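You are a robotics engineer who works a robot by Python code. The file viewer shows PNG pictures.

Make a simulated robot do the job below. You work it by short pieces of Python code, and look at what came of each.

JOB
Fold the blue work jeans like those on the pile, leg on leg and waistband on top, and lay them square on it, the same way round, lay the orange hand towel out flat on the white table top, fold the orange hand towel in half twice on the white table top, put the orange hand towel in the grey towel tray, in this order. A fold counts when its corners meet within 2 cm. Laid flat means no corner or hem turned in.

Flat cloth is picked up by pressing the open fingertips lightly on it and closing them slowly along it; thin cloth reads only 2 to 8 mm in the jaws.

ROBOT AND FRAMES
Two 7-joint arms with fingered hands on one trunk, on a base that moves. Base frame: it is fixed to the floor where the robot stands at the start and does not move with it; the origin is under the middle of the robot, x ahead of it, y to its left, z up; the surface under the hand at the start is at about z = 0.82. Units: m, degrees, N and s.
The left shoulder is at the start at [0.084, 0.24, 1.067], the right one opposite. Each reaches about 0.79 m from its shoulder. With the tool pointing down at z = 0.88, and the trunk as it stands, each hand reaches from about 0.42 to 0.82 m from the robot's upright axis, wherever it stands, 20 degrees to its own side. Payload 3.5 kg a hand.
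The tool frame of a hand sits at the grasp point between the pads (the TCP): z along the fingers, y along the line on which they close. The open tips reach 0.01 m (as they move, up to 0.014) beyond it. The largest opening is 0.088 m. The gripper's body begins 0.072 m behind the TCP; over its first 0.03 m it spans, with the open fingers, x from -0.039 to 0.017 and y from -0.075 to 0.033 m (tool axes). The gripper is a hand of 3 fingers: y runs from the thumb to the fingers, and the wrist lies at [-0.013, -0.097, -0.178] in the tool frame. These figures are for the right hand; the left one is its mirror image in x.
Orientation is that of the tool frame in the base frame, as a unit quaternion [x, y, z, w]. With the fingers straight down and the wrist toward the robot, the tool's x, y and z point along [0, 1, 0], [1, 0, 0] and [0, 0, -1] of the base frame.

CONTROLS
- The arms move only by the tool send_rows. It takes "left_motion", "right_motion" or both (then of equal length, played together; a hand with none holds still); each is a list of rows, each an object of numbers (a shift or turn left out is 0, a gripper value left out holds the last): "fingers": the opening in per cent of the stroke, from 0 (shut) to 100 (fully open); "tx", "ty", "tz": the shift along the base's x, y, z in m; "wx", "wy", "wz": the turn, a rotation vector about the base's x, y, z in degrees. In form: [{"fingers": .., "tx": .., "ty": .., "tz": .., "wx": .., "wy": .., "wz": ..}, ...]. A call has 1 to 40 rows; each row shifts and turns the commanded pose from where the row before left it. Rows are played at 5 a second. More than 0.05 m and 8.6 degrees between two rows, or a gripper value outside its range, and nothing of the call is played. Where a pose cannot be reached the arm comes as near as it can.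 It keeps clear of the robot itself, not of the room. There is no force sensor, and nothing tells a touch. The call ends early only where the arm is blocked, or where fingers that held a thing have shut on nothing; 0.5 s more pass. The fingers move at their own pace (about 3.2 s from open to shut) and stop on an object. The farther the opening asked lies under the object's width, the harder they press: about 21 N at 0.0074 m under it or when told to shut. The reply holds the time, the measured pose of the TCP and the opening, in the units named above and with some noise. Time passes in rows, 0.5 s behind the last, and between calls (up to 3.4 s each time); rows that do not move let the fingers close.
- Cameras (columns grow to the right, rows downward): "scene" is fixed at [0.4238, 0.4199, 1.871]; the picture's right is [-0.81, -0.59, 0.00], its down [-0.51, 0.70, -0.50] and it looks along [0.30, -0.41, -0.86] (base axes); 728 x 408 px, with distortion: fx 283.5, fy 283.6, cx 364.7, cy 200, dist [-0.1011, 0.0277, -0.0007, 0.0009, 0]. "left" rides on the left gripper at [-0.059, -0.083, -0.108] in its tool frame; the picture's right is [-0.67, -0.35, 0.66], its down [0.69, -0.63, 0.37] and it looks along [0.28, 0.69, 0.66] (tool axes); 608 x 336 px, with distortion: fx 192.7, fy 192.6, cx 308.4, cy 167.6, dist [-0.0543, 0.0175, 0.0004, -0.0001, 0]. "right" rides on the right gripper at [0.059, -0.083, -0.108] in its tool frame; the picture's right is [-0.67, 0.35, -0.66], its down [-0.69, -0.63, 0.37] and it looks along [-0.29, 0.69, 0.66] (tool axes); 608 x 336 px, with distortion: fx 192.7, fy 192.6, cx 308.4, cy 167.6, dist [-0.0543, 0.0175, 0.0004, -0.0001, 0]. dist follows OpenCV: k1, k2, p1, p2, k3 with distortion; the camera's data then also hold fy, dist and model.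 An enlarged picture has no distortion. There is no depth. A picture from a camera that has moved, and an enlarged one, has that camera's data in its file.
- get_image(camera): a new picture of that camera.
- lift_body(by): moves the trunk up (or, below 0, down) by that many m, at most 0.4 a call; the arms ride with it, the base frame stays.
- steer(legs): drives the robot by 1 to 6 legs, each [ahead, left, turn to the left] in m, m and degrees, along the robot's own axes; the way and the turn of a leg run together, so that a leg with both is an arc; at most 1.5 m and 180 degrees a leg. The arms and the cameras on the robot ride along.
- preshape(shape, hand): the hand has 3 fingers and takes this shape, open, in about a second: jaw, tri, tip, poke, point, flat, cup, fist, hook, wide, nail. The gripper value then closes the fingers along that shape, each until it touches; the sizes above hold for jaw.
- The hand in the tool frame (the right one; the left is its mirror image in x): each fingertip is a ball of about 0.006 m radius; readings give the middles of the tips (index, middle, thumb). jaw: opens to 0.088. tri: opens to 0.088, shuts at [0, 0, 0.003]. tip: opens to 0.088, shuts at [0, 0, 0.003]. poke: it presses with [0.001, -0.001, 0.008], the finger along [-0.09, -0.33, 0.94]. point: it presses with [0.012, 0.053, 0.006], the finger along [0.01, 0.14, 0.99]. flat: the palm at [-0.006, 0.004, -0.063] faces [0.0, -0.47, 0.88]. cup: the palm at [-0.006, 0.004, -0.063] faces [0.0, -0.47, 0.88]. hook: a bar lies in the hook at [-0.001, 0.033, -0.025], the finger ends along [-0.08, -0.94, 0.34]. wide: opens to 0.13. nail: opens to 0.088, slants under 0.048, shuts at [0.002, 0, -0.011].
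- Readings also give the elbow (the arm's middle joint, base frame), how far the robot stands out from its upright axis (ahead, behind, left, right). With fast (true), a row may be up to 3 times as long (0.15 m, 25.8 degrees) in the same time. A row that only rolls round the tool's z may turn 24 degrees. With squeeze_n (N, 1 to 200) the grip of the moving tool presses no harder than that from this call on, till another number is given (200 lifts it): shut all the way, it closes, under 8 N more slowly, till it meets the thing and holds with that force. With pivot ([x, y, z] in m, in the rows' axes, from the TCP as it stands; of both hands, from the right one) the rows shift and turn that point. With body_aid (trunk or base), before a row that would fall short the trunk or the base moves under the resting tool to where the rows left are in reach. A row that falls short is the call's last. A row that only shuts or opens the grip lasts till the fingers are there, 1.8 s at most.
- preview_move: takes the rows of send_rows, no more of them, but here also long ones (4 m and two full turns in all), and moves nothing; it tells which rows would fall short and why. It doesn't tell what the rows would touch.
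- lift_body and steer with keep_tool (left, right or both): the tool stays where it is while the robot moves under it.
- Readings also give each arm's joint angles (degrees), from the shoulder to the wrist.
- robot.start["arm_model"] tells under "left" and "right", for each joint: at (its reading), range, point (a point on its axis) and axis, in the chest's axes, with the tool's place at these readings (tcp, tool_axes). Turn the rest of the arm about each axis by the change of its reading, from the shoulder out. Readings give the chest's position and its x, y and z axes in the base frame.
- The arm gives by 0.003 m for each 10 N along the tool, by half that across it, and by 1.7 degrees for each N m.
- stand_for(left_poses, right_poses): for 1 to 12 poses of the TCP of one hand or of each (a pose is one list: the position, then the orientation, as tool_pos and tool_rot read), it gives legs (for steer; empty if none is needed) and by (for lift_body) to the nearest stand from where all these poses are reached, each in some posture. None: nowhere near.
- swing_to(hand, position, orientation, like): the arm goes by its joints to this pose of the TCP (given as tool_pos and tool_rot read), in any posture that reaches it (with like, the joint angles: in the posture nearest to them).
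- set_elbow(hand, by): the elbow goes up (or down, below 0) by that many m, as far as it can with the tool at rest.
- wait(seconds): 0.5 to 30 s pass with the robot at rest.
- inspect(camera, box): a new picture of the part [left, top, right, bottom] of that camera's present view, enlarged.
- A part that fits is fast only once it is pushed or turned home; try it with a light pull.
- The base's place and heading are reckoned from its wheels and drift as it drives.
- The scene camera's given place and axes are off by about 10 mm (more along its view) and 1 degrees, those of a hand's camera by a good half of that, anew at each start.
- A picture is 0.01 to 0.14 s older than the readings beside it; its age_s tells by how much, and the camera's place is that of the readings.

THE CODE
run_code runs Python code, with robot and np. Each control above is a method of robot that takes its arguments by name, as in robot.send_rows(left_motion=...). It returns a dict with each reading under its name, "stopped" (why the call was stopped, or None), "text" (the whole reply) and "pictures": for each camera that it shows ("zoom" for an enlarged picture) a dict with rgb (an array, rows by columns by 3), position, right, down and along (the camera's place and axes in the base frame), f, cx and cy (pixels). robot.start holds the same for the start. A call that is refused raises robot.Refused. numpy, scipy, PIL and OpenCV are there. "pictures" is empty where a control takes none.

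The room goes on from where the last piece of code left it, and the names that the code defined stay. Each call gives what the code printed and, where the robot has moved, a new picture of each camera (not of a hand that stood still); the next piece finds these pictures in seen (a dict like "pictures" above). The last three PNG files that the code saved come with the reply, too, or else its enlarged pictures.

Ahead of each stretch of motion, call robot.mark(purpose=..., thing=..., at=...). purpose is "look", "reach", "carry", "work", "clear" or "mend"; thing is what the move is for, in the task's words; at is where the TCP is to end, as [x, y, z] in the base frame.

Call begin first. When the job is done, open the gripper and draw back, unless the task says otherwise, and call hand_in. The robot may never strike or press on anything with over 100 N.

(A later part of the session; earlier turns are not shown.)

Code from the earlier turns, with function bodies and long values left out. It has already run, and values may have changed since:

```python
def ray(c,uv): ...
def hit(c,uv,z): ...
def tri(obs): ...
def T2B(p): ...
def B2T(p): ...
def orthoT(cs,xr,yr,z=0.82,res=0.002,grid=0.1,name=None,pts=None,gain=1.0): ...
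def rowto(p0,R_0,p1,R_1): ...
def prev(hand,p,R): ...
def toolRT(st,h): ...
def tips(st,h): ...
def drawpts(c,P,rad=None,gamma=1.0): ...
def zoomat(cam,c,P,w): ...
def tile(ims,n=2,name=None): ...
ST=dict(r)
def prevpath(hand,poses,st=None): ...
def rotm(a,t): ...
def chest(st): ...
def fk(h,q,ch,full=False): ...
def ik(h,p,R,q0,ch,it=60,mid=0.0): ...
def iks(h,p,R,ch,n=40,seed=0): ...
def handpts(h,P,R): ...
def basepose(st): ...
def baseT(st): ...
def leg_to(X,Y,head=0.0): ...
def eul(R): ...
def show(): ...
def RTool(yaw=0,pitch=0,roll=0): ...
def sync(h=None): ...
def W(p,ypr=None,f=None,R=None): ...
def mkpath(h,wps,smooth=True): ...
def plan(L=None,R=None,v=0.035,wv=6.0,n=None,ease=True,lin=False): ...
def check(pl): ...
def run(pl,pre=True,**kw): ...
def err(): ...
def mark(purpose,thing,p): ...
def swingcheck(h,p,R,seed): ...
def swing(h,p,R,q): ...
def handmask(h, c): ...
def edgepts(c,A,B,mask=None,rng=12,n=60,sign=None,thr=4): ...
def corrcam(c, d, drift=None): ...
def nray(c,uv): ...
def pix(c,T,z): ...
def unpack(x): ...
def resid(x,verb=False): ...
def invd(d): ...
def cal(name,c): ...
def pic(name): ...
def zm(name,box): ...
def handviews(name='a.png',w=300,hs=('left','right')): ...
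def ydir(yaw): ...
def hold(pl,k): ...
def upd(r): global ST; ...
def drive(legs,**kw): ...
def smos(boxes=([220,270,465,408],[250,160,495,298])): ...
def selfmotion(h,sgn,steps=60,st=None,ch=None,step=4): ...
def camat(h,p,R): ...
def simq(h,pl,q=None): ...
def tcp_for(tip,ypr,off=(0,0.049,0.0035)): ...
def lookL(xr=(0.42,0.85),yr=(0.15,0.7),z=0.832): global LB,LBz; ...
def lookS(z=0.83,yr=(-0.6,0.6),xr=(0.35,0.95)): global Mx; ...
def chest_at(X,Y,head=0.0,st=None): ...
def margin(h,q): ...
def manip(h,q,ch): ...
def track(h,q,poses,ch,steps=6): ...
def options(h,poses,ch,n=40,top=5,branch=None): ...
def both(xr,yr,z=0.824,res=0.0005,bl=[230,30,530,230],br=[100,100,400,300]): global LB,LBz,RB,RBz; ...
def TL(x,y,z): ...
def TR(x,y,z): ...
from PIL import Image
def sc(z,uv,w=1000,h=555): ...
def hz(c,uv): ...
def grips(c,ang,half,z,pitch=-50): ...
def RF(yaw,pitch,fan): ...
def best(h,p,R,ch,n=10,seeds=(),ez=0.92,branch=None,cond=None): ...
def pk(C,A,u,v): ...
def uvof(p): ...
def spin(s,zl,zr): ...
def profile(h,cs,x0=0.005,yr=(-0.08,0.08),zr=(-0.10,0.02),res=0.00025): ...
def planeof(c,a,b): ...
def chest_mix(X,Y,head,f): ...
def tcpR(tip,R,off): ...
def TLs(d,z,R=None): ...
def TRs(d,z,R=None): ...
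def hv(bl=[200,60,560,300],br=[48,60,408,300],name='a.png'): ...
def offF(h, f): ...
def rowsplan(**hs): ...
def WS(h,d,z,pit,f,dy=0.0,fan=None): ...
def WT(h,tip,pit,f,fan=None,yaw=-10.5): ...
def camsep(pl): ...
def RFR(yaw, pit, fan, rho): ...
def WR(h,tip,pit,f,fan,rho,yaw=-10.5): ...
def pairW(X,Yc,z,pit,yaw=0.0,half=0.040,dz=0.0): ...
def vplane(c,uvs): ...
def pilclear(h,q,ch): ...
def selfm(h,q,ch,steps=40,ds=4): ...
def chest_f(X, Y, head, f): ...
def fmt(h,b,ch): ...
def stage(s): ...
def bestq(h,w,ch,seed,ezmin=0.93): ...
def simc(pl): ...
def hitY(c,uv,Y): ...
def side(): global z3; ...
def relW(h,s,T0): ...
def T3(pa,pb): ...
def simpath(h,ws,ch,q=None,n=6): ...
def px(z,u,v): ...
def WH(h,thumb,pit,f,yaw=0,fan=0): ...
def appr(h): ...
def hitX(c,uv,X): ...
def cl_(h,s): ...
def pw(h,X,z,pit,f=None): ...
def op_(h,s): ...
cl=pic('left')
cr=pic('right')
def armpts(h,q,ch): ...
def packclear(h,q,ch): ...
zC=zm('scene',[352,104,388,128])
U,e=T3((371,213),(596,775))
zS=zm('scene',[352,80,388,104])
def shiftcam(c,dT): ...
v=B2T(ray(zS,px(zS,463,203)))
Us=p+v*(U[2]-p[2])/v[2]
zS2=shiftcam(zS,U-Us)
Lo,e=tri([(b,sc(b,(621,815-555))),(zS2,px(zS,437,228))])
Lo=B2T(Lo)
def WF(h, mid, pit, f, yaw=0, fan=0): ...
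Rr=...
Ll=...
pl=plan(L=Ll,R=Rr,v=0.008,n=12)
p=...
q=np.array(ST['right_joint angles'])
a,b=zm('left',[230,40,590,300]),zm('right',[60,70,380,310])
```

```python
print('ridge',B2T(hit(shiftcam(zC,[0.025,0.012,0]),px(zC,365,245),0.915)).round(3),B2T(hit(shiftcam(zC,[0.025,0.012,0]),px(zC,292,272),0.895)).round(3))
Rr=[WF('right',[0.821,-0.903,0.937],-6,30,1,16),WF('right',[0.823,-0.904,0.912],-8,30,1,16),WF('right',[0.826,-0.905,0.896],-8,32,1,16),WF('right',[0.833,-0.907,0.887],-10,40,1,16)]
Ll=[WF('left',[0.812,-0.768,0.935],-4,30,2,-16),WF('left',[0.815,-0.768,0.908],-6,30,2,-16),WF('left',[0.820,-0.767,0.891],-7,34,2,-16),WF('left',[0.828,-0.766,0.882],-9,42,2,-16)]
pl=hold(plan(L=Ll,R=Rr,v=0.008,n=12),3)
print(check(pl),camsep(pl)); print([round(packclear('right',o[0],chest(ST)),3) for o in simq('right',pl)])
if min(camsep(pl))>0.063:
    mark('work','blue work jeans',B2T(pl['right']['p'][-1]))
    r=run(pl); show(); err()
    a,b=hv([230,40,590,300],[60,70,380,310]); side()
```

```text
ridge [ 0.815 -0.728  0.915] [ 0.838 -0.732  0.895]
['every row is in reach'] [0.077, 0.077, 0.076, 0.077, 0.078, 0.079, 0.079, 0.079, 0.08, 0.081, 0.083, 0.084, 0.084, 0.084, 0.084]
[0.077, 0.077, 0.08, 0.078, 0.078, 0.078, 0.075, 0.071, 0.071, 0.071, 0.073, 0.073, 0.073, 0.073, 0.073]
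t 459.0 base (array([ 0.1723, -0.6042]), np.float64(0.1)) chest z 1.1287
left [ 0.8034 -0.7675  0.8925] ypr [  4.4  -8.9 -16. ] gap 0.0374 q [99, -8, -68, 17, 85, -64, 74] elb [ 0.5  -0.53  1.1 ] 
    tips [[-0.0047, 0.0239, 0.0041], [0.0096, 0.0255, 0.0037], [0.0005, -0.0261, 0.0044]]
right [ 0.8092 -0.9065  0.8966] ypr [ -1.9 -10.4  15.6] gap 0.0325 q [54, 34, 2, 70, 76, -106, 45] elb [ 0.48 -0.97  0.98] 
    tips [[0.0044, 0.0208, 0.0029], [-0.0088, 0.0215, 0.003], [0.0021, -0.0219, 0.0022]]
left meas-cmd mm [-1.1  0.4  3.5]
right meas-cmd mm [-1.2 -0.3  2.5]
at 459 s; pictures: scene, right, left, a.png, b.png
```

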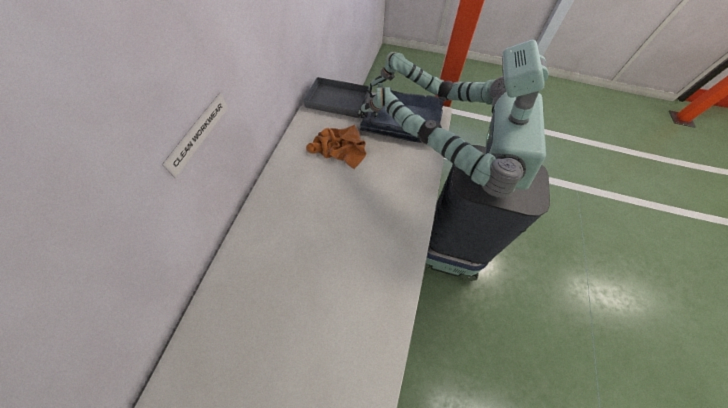

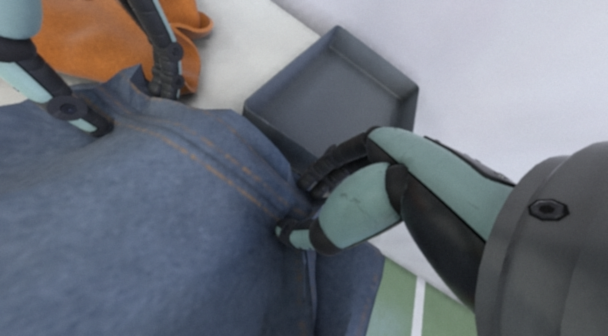

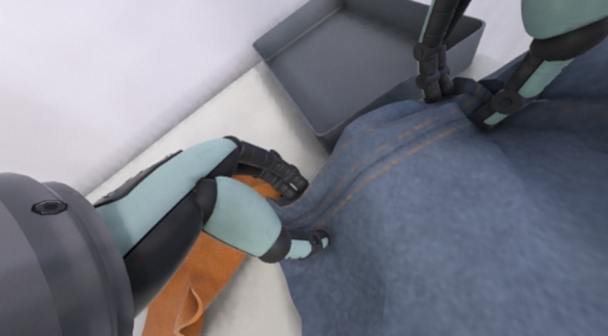

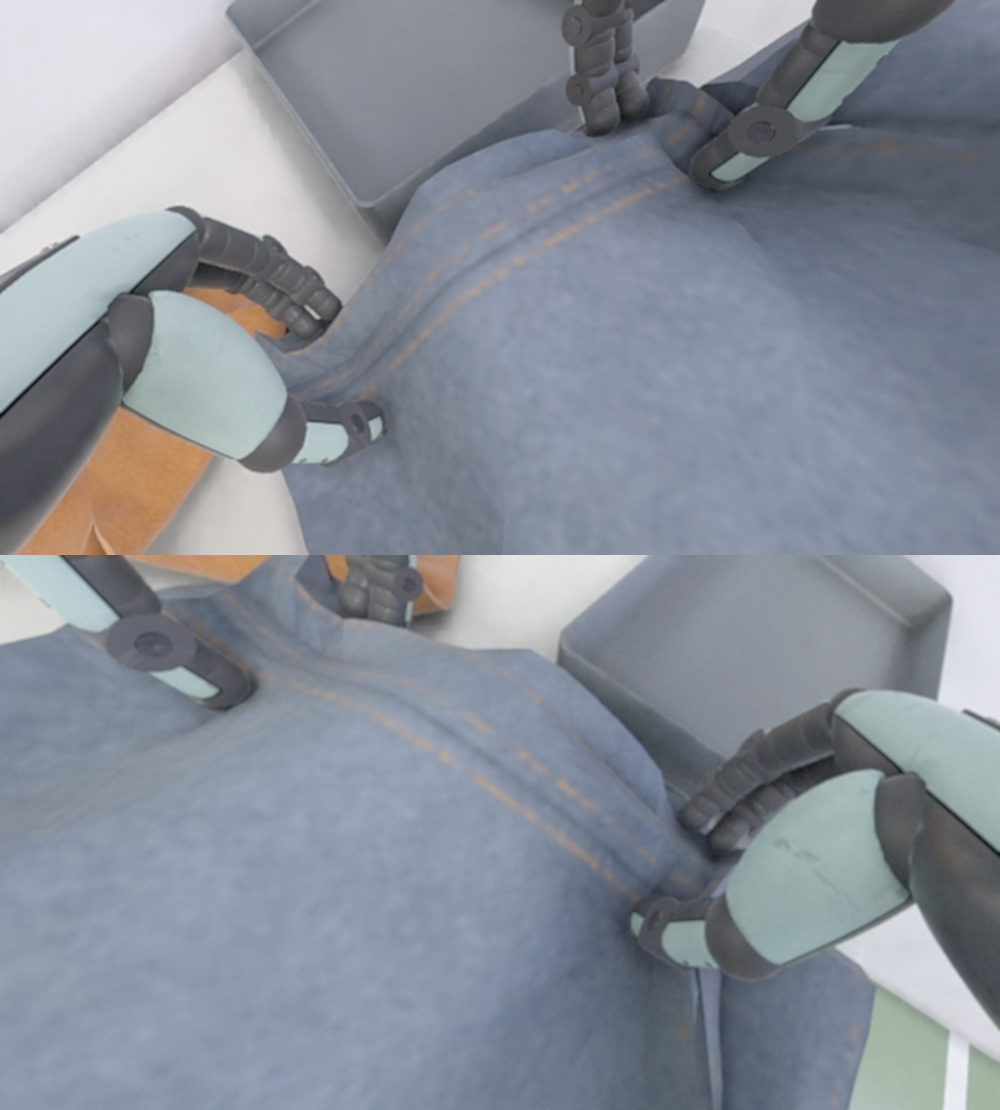

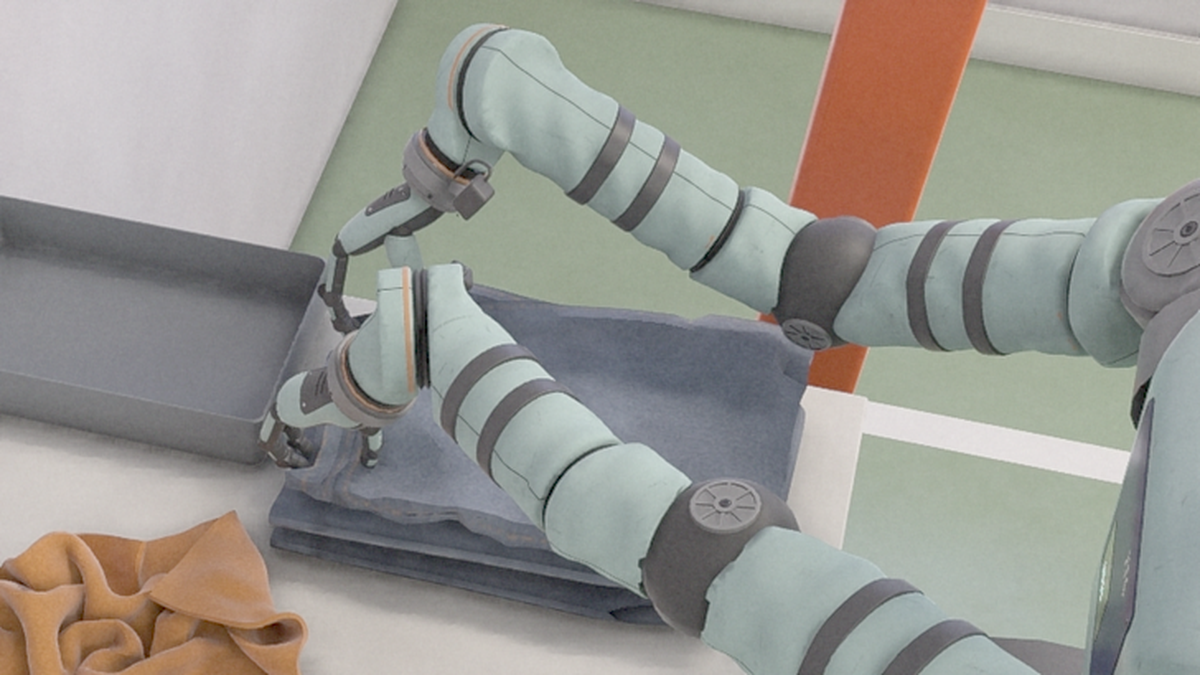

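```python
L=[W([0.805,-0.766,0.925],R=RF(2,-6,-16),f=44),W([0.805,-0.755,0.975],R=RF(2,0,-14),f=48)]
R_=[W([0.811,-0.906,0.93],R=RF(1,-7,16),f=42),W([0.83,-0.895,0.98],R=RF(2,-2,14),f=46)]
pl=plan(L=L,R=R_,v=0.022)
mark('clear','blue work jeans',[0.83,-0.895,0.98])
r=run(pl); show()
a,b=hv([230,40,590,300],[60,70,380,310]); side()
a2=zm('left',[410,95,510,151]); b2=zm('right',[230,190,310,260])
tile([drawpts(z,[],gamma=0.5).resize((1000,555),Image.LANCZOS) for z in (a2,b2)],1,'c.png')
```

```text
t 460.9 base (array([ 0.1723, -0.6042]), np.float64(0.1)) chest z 1.128
left [ 0.8051 -0.7551  0.9751] ypr [  2.    0.2 -14. ] gap 0.0412 q [107, 9, -81, 49, 87, -71, 97] elb [ 0.54 -0.47  1.16] 
    tips [[-0.0051, 0.0258, 0.0047], [0.0095, 0.0278, 0.003], [-0.0001, -0.0269, 0.0017]]
right [ 0.8308 -0.8955  0.9796] ypr [ 1.4 -2.  14. ] gap 0.0401 q [60, 35, 3, 74, 76, -110, 48] elb [ 0.49 -0.96  1.  ] 
    tips [[0.0045, 0.0257, 0.0027], [-0.0102, 0.0261, 0.003], [0.0005, -0.0264, 0.0024]]
at 461 s; pictures: scene, right, left, a.png, b.png, c.png
```

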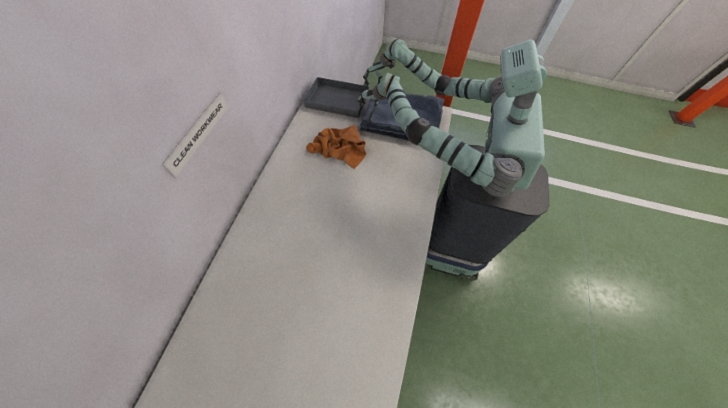

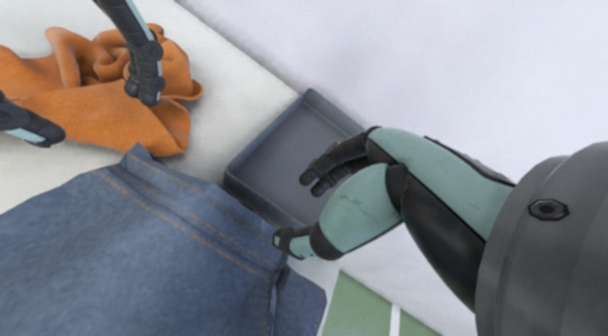

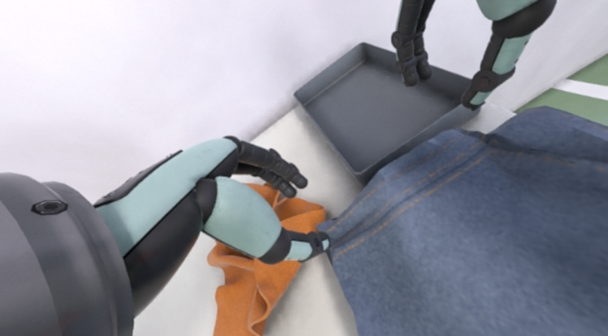

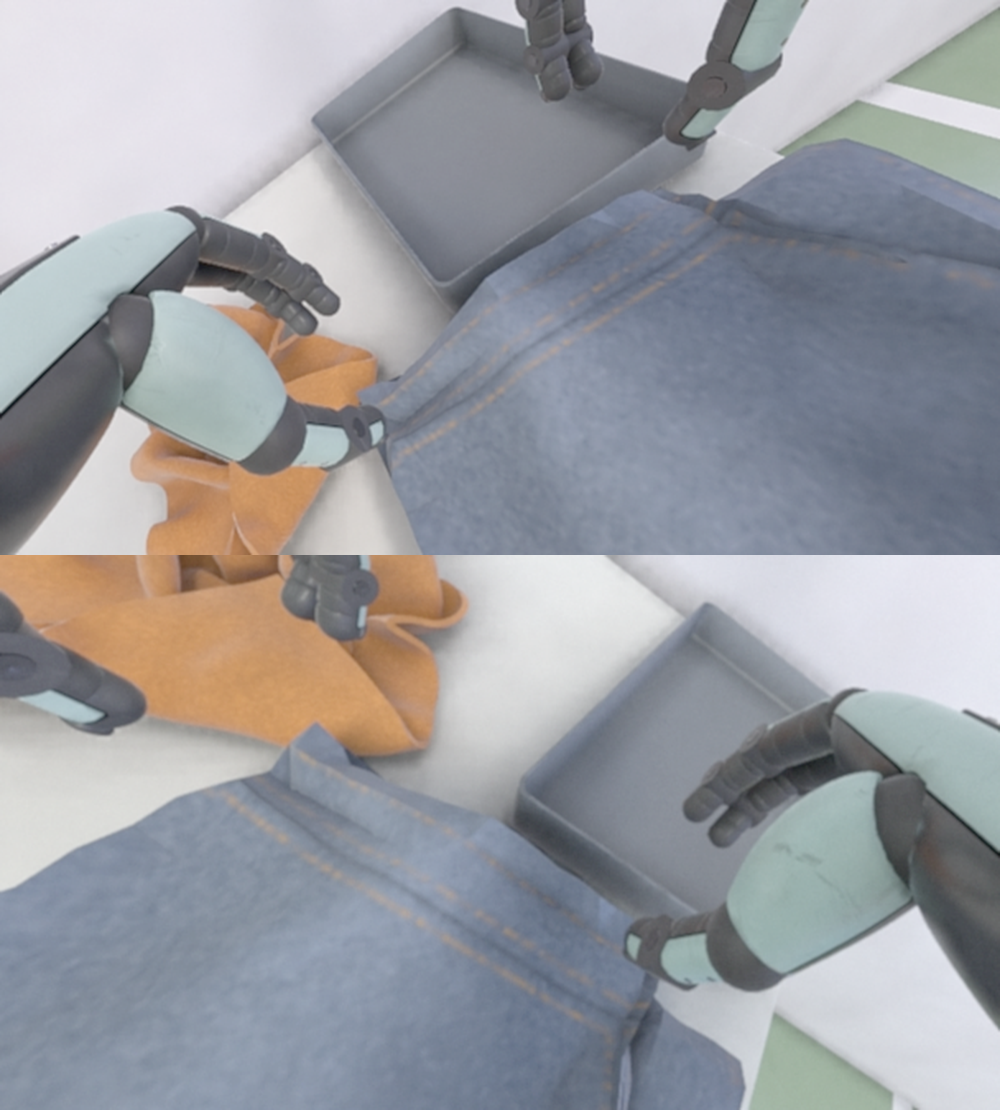

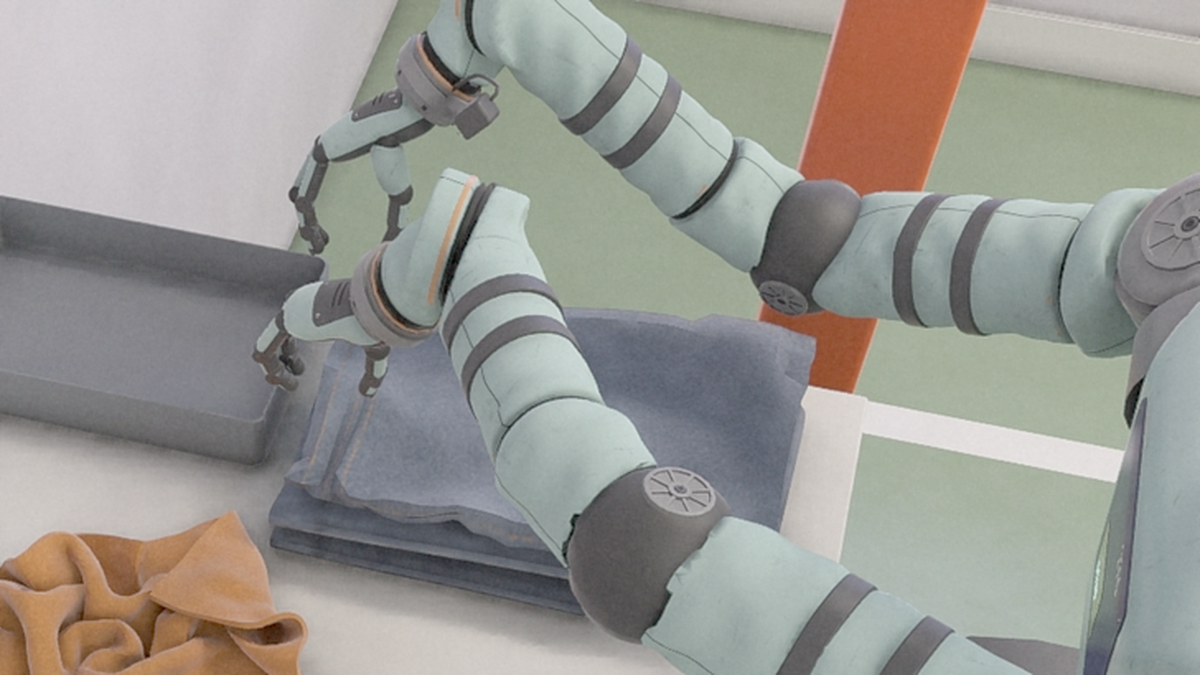

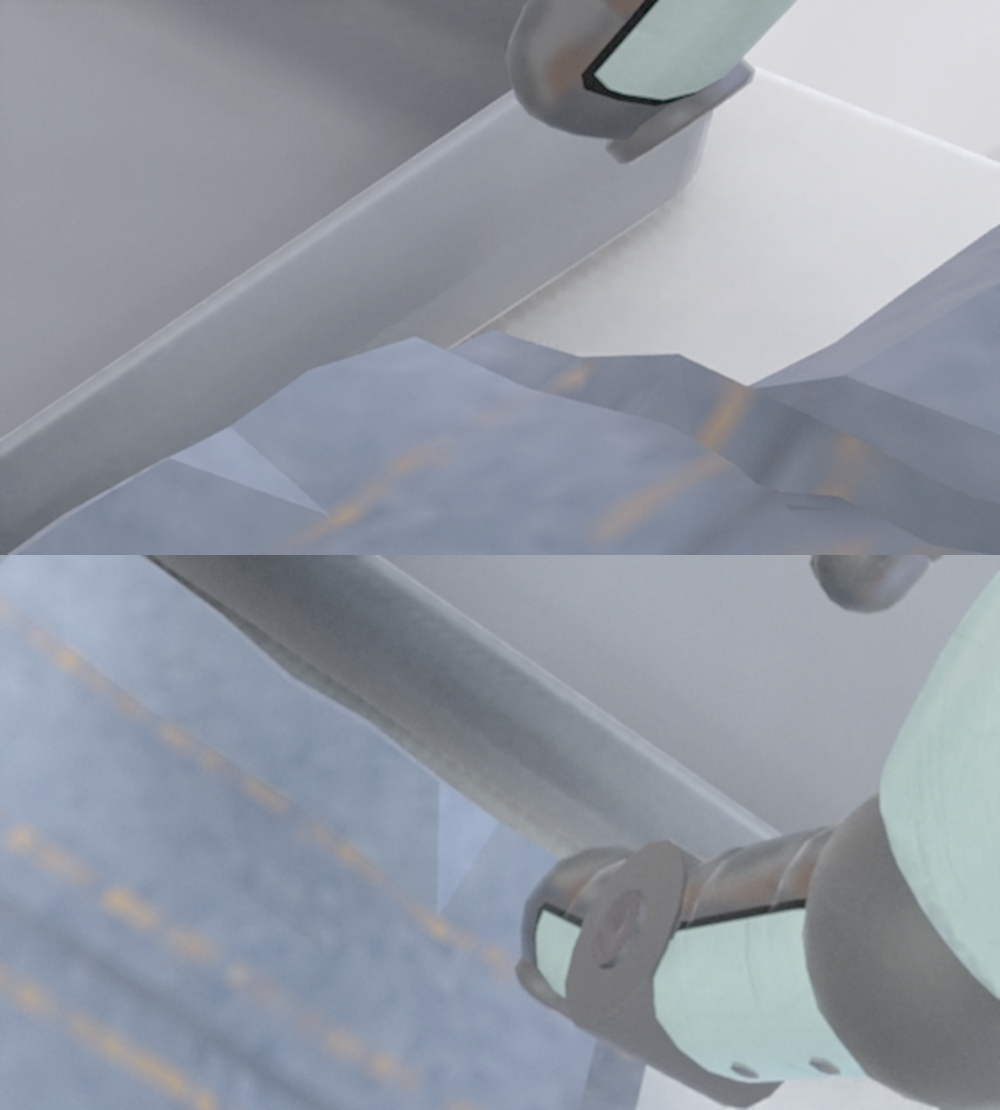

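```python
A2=a2
zr=zm('right',[20,10,220,160]); zl=zm('left',[190,170,350,336])
zT=zm('scene',[295,118,385,175])
tile([drawpts(z,[],gamma=0.75).resize((1000,555),Image.LANCZOS) for z in (zl,zr)],1,'a.png')
Image.fromarray(cr['rgb'][30:180,0:270]).resize((1350,750),Image.LANCZOS).save('c.png')
```

```text
at 461 s; pictures: a.png, c.png
```

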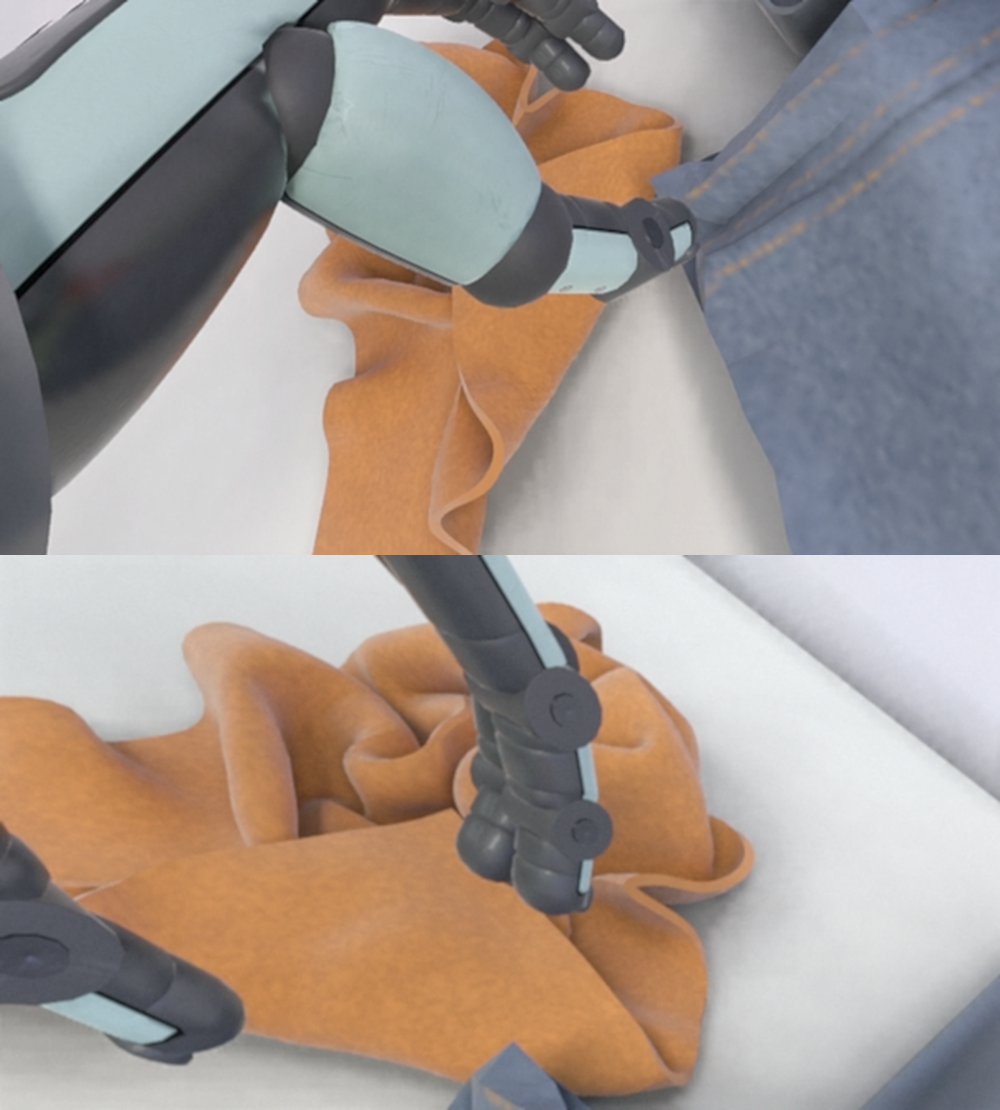

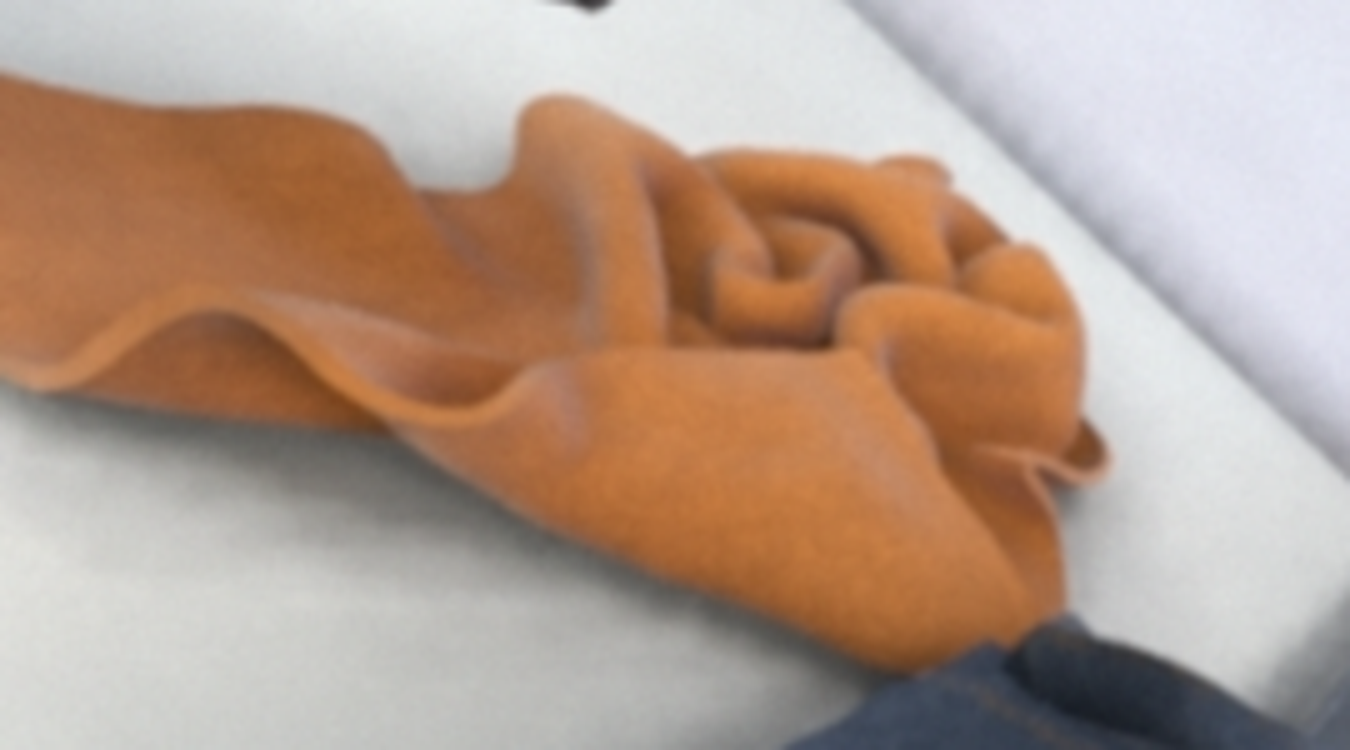

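```python
OS=np.array([0.025,0.012,0]); zT2=shiftcam(zT,OS)
def pT(u,v): return sc(zT,(u,v),1456,818)
P,e=tri([(zr,sc(zr,(454,808-555))),(zT2,pT(751,283))]); print('B',B2T(P).round(4),e)
P,e=tri([(zr,sc(zr,(454,808-555))),(cr,(858/5,30+349/5))]); print('B hand only',B2T(P).round(4),e)
P,e=tri([(zr,sc(zr,(686,1083-555))),(zT2,pT(938,102))]); print('apex',B2T(P).round(4),e)
P,e=tri([(zl,sc(zl,(682,127))),(zT2,pT(938,102))]); print('apex',B2T(P).round(4),e)
print('A',B2T(hit(zT2,pT(933,737),0.820)).round(4), B2T(hit(cl,(293,289),0.822)).round(4))
print('A hem',B2T(hit(zT2,pT(1060,597),0.821)).round(4),'long edge',B2T(hit(zT2,pT(830,660),0.821)).round(4))
# points of the short hem near B: intersect right-camera rays with the plane of the scene line
def online(c1,p1,p2,c2,uv):
    n=np.cross(ray(c1,p1),ray(c1,p2)); v=ray(c2,uv); p=np.asarray(c2['position']); return B2T(p+v*(n@(np.asarray(c1['position'])-p))/(n@v))
for uv in ((400,822),(330,835),(250,845)): print('hem',online(zT2,pT(751,283),pT(860,330),zr,sc(zr,(uv[0],uv[1]-555))).round(4))
for uv in ((560,932),(620,1005)): print('long',online(zT2,pT(751,283),pT(880,140),zr,sc(zr,(uv[0],uv[1]-555))).round(4))
P,e=tri([(zr,sc(zr,(330,802-555))),(zT2,pT(790,325))]); print('lump below',B2T(P).round(4),e)
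P,e=tri([(zr,sc(zr,(385,765-555))),(zT2,pT(680,343))]); print('ring',B2T(P).round(4),e)
ch=chest(ST)
for yaw in (30,45,60,75,90):
  for pit in (0,15,30):
    print(yaw,pit,best('right',[0.895,-0.622,0.87],RF(yaw,pit,0),ch,n=4,seeds=[np.array(ST['right_joint angles'])],branch=-1))
```

```text
B [ 0.9076 -0.6147  0.8629] [0.006645550146207199, 0.006645550146207392]
B hand only [ 0.9019 -0.6137  0.8591] [0.0006671398129323081, 0.0006671398129321947]
apex [ 0.8821 -0.7395  0.8356] [0.0031574782915975404, 0.003157478291597808]
apex [ 0.8814 -0.7384  0.8357] [0.003997063446845508, 0.003997063446845265]
A [ 0.8131 -0.4832  0.82  ] [ 0.796  -0.4811  0.822 ]
A hem [ 0.7881 -0.549   0.821 ] long edge [ 0.8542 -0.5036  0.821 ]
hem [ 0.884  -0.613   0.8596]
hem [ 0.8652 -0.6093  0.8583]
hem [ 0.8467 -0.6049  0.8581]
long [ 0.8647 -0.7086  0.8985]
long [ 0.8592 -0.7357  0.8936]
lump below [ 0.8846 -0.5985  0.8637] [0.011086636271587378, 0.011086636271587345]
ring [ 0.9155 -0.5823  0.86  ] [0.01421116314426914, 0.014211163144269028]
30 0 None
30 15 m33 sv0.062 [69, 10, -20, 48, 48, -56, 11] [0.52, -0.82, 0.99]
30 30 m34 sv0.061 [59, 11, -20, 59, 41, -39, 6] [0.49, -0.84, 0.95]
45 0 None
45 15 m32 sv0.040 [74, 9, -13, 35, 67, -58, -20] [0.53, -0.81, 1.02]
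45 30 m33 sv0.049 [63, 10, -11, 47, 74, -46, -32] [0.51, -0.83, 0.97]
60 0 None
60 15 None
60 30 None
75 0 None
75 15 None
75 30 None
90 0 None
90 15 None
90 30 None
at 461 s; pictures: none, as the robot has not moved
```

```python
ch=chest_at(0.18,-0.47,0,ST); qR=np.array(ST['right_joint angles']); qL=np.array(ST['left_joint angles'])
for yaw,pit,fan in ((40,0,0),(40,-15,0),(60,-10,-15),(60,-20,-25),(75,-20,-30),(85,-20,-30),(85,-30,-35),(85,-10,-30),(85,-30,-45)):
    R=RF(yaw,pit,fan); w=B2T(T2B([0.89,-0.62,0.865])+R@np.array([-0.013,-0.097,-0.178]))
    print(yaw,pit,fan,w.round(2),simpath('right',[W([0.85,-0.66,0.98],R=RF(yaw/2,pit/2,fan/2)),W([0.89,-0.62,0.865],R=R)],ch,qR)[-1])
for yaw in (0,-20,-45): print(simpath('left',[W([0.81,-0.49,0.83],R=RF(yaw,8,0))],ch,qL))
```

```text
40 0 0 [ 0.82 -0.69  1.04] (array([ 72.,  19., -11.,  39.,  69., -79.,  -9.]), 'elb', array([ 0.54, -0.73,  1.02]), 'm', 37, 'pil', 0.428, 'e', 0.0001)
40 -15 0 [ 0.86 -0.66  1.06] (array([ 88.,  17., -32.,  12.,  82., -78., -11.]), 'elb', array([ 0.56, -0.69,  1.1 ]), 'm', 10, 'pil', 0.456, 'e', 0.0142)
60 -10 -15 [ 0.83 -0.66  1.05] (array([ 76.,  18., -17.,  36.,  68., -82., -29.]), 'elb', array([ 0.55, -0.72,  1.04]), 'm', 33, 'pil', 0.443, 'e', 0.0001)
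60 -20 -25 [ 0.82 -0.62  1.05] (array([ 77.,  18., -27.,  40.,  61., -83., -25.]), 'elb', array([ 0.55, -0.71,  1.04]), 'm', 38, 'pil', 0.447, 'e', 0.0001)
75 -20 -30 [ 0.81 -0.63  1.05] (array([ 71.,  20., -25.,  49.,  64., -83., -42.]), 'elb', array([ 0.54, -0.73,  1.02]), 'm', 43, 'pil', 0.428, 'e', 0.0)
85 -20 -30 [ 0.81 -0.65  1.05] (array([ 71.,  20., -22.,  48.,  69., -84., -55.]), 'elb', array([ 0.54, -0.73,  1.02]), 'm', 43, 'pil', 0.426, 'e', 0.0)
85 -30 -35 [ 0.8  -0.62  1.05] (array([ 71.,  21., -29.,  52.,  63., -84., -52.]), 'elb', array([ 0.54, -0.73,  1.01]), 'm', 43, 'pil', 0.427, 'e', 0.0)
85 -10 -30 [ 0.81 -0.68  1.04] (array([ 68.,  21., -16.,  50.,  74., -81., -59.]), 'elb', array([ 0.53, -0.75,  1.  ]), 'm', 44, 'pil', 0.413, 'e', 0.0)
85 -30 -45 [ 0.77 -0.63  1.03] (array([ 65.,  25., -33.,  63.,  59., -76., -55.]), 'elb', array([ 0.52, -0.76,  0.99]), 'm', 47, 'pil', 0.397, 'e', 0.0)
[(array([ 94.,  22., -97.,  71.,  62., -67., 111.]), 'elb', array([ 0.56, -0.25,  1.11]), 'm', 44, 'pil', 0.705, 'e', 0.0)]
[(array([ 91.,  28., -93.,  73.,  57., -50.,  85.]), 'elb', array([ 0.56, -0.21,  1.1 ]), 'm', 51, 'pil', 0.732, 'e', 0.0)]
[(array([ 86.,  31., -87.,  68.,  81., -32.,  29.]), 'elb', array([ 0.55, -0.19,  1.09]), 'm', 53, 'pil', 0.732, 'e', 0.0)]
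at 461 s; pictures: none, as the robot has not moved
```

```python
mark('reach','orange hand towel',[0.835,-0.76,0.98])
lg=leg_to(0.176,-0.465,0.0); print(lg)
r=drive([lg]); sync(); show(); print(r.get('stopped'))
a,b=hv([220,100,540,336],[60,70,460,336]); side()
zB=zm('scene',[358,82,394,106]); zC=zm('scene',[352,104,388,128])
tile([drawpts(z,[],gamma=0.5).resize((800,450),Image.LANCZOS) for z in (zB,zC)],2,'c.png')
```

```text
[0.0038709109563378158, 0.13923967412707655, -0.10000000000000142]
t 462.8 base (array([ 0.1712, -0.4609]), np.float64(0.2)) chest z 1.128
left [ 0.8088 -0.6158  0.9753] ypr [  1.9   0.2 -14. ] gap 0.0412 q [107, 8, -81, 48, 87, -71, 97] elb [ 0.54 -0.33  1.16] 
    tips [[-0.0051, 0.0258, 0.0047], [0.0095, 0.0278, 0.003], [0.0, -0.0274, 0.0022]]
right [ 0.8337 -0.7557  0.9797] ypr [ 1.4 -2.  14. ] gap 0.0401 q [60, 35, 3, 75, 76, -110, 48] elb [ 0.5  -0.83  1.  ] 
    tips [[0.0045, 0.0257, 0.0027], [-0.0102, 0.0261, 0.003], [0.0005, -0.0264, 0.0024]]
None
at 463 s; pictures: scene, right, left, a.png, b.png, c.png
```

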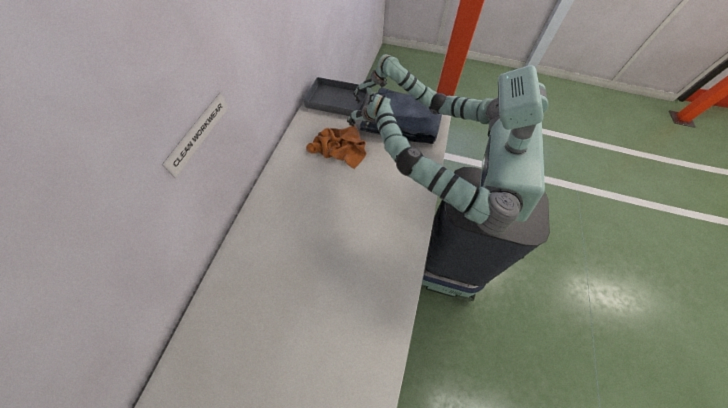

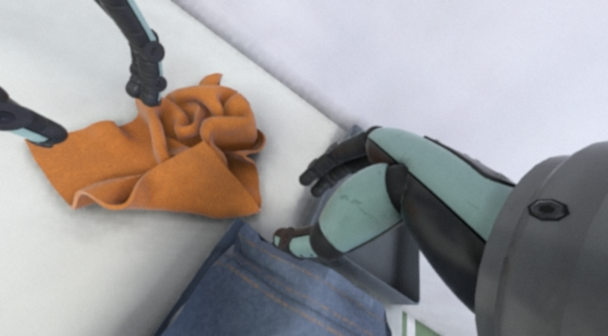

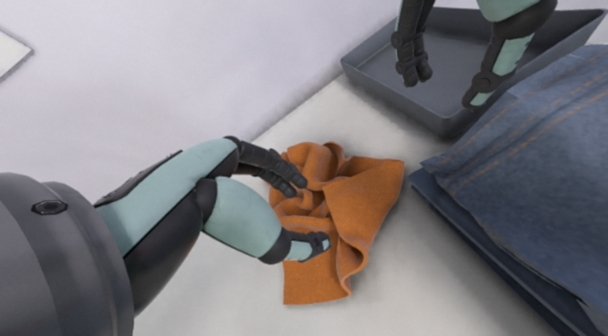

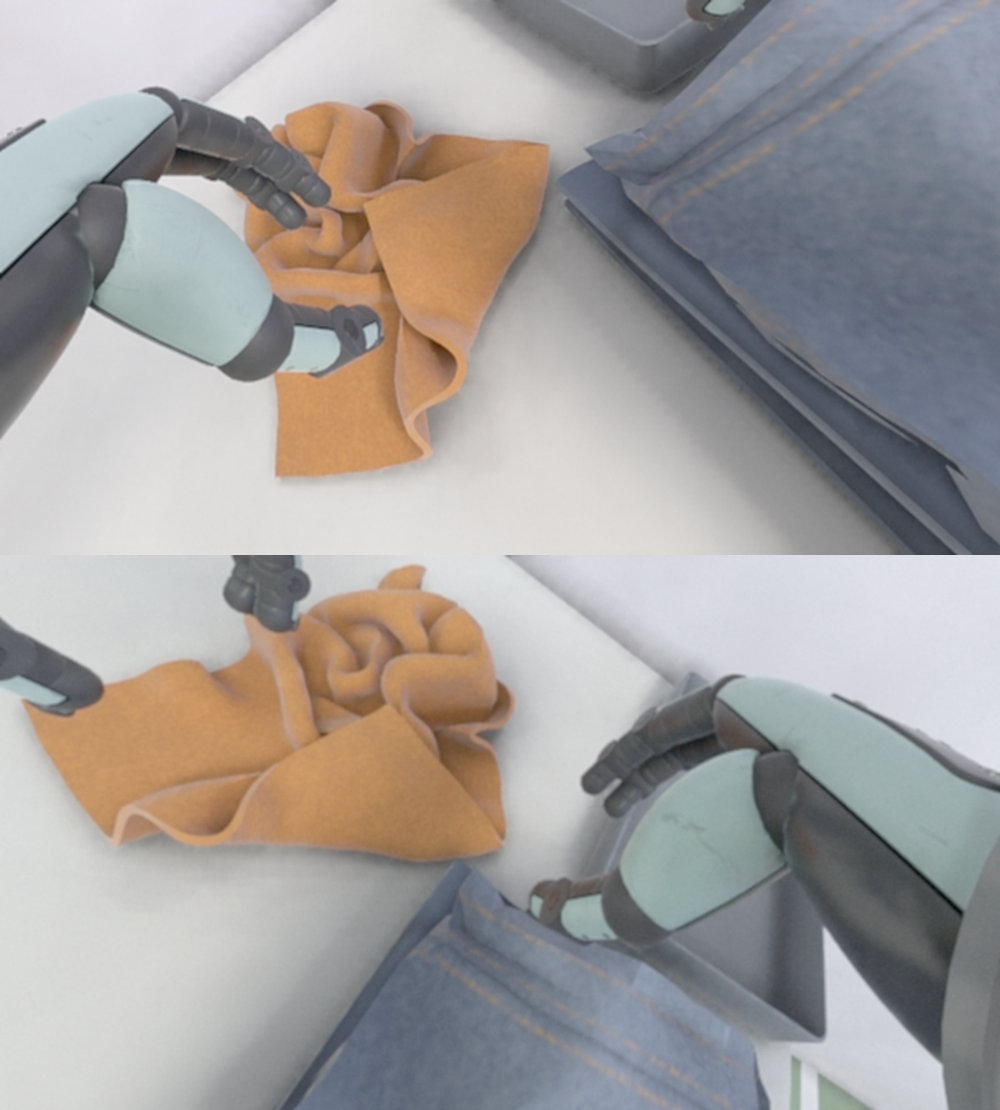

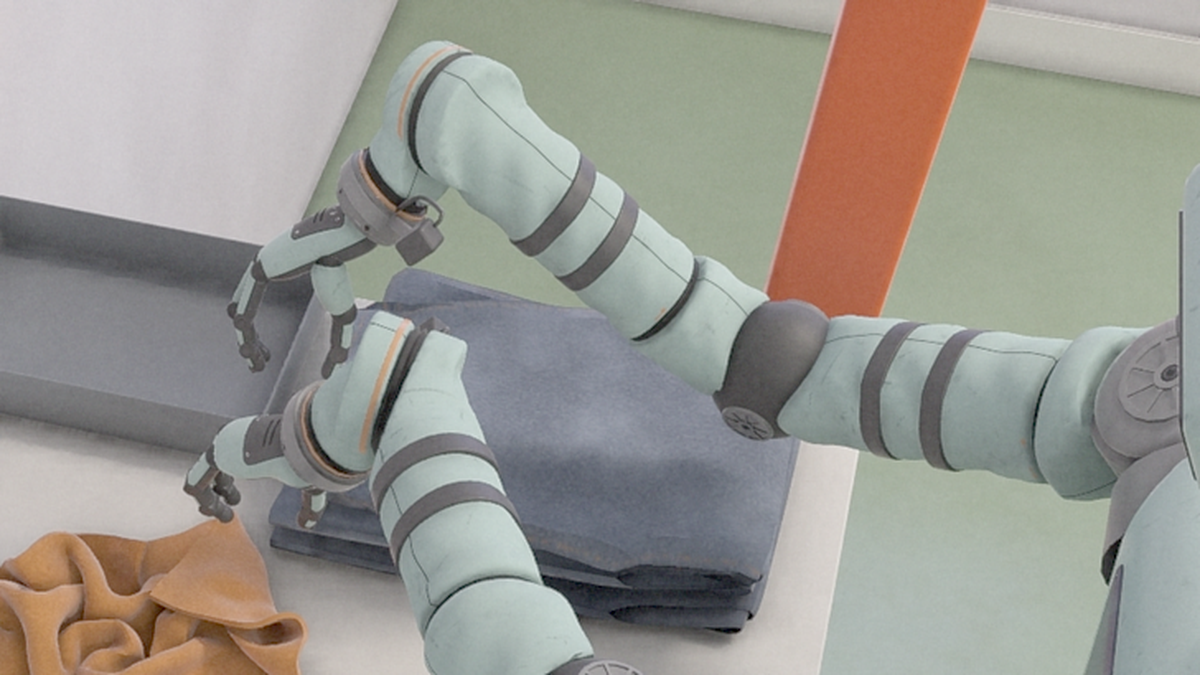

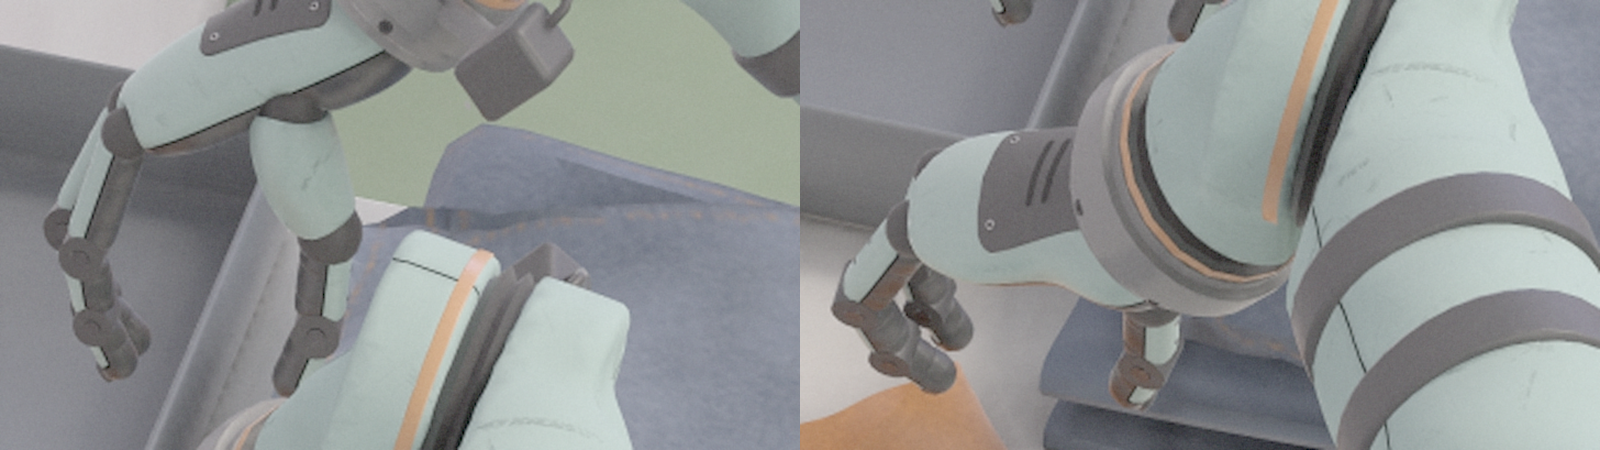

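```python
b3=zm('right',[350,280,430,336]); a3=zm('left',[500,40,600,110])
aB=zm('left',[290,150,390,230]); bB=zm('right',[150,110,250,190])
tile([drawpts(z,[],gamma=0.6).resize((800,444),Image.LANCZOS) for z in (a3,b3,aB,bB)],2,'c.png')
print(T3((364,203),(390,705)),T3((276,476),(22,701)),T3((548,144),(504,845)))
```

```text
(array([ 0.9001, -0.6153,  0.8623]), array([0.0005, 0.0005])) (array([ 0.7912, -0.4898,  0.8347]), array([0.0013, 0.0013])) (array([ 0.8794, -0.7355,  0.834 ]), array([0.0004, 0.0004]))
at 463 s; pictures: c.png
```

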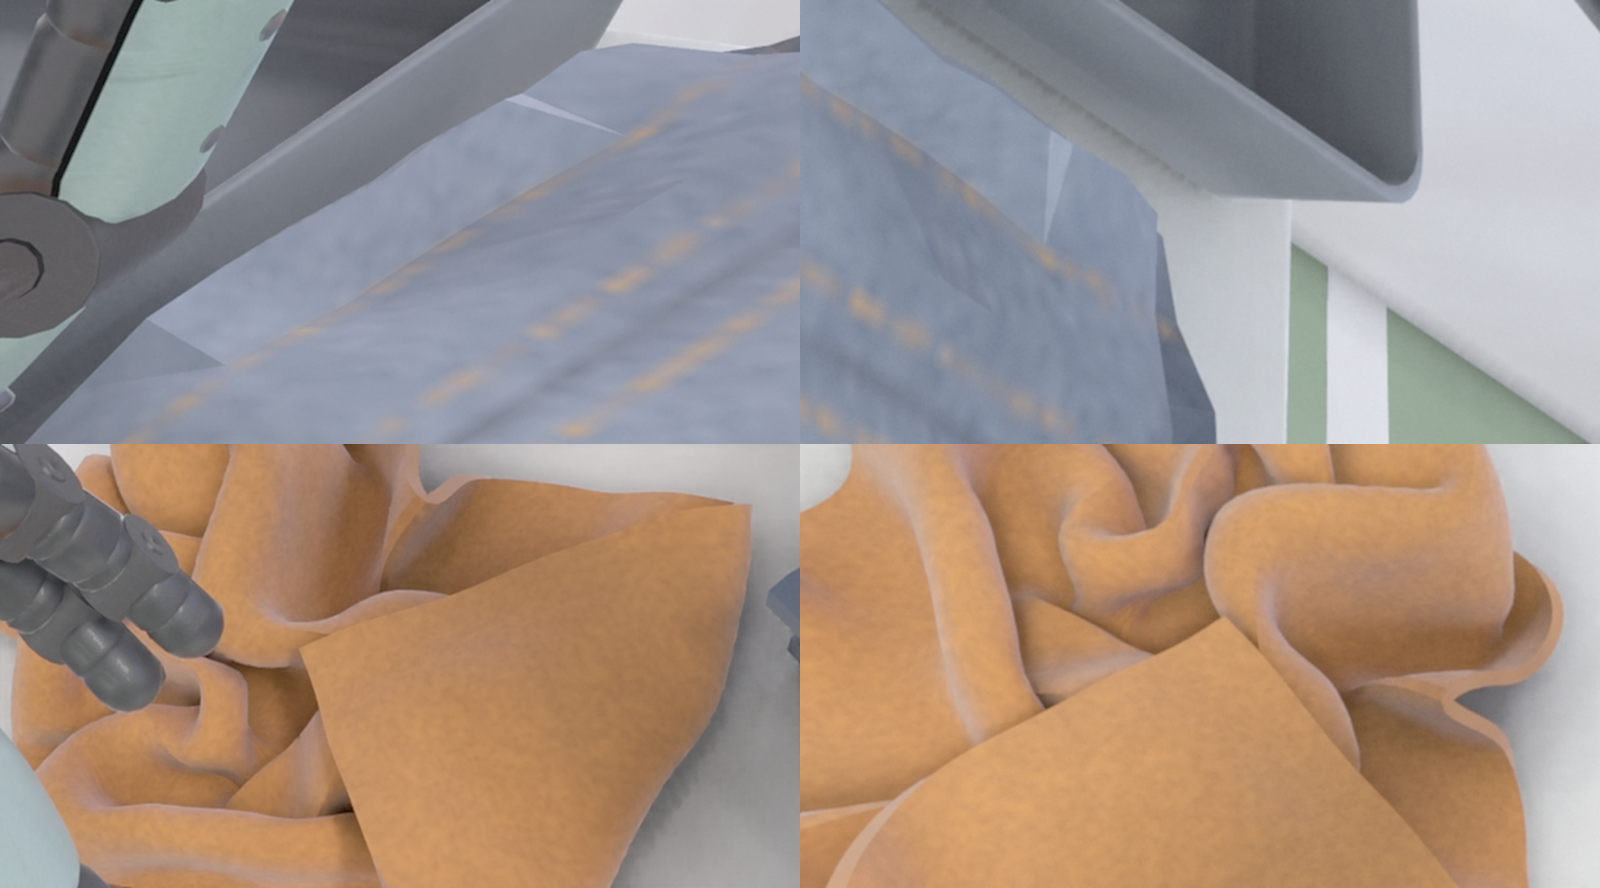

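```python
def TB(pa,pb):
    P,e=tri([(aB,sc(aB,(pa[0],pa[1]-444),800,444)),(bB,sc(bB,(pb[0]-800,pb[1]-444),800,444))]); return B2T(P).round(4),round(e[0],4)
print('B',TB((300,649),(1225,617)))
print('lump end',TB((228,806),(1020,598)))
print('ring cusp',TB((178,745),(1075,513)), 'ring hollow',TB((203,725),(1145,531)))
print('ridge dip',TB((300,628),(1265,590)))
Bp=TB((300,649),(1225,617))[0]
v=B2T(ray(zT,pT(751,283))); p=B2T(np.asarray(zT['position'])); OS=Bp-(p+v*(Bp[2]-p[2])/v[2]); print('offset',OS.round(4)); zT2=shiftcam(zT,OS)
print('A',B2T(hit(zT2,pT(933,735),0.822)).round(4),B2T(hit(a,sc(a,(276,476)),0.823)).round(4),B2T(hit(b,sc(b,(22,701-555)),0.823)).round(4))
I=[orthoT([c],(0.83,0.96),(-0.69,-0.54),z=0.855,res=0.00025,grid=0.02,gain=1.3) for c in (aB,bB,zT2)]
tile(I,3,'c.png')
```

```text
B (array([ 0.9002, -0.6143,  0.8625]), 0.0002)
lump end (array([ 0.8796, -0.5734,  0.8477]), 0.0006)
ring cusp (array([ 0.8995, -0.5693,  0.8595]), 0.0009) ring hollow (array([ 0.9186, -0.5706,  0.8379]), 0.003)
ridge dip (array([ 0.9105, -0.6159,  0.8621]), 0.003)
offset [0.0105 0.016  0.    ]
A [ 0.7984 -0.4786  0.822 ] [ 0.7953 -0.4815  0.823 ] [ 0.7916 -0.4802  0.823 ]
at 463 s; pictures: c.png
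```

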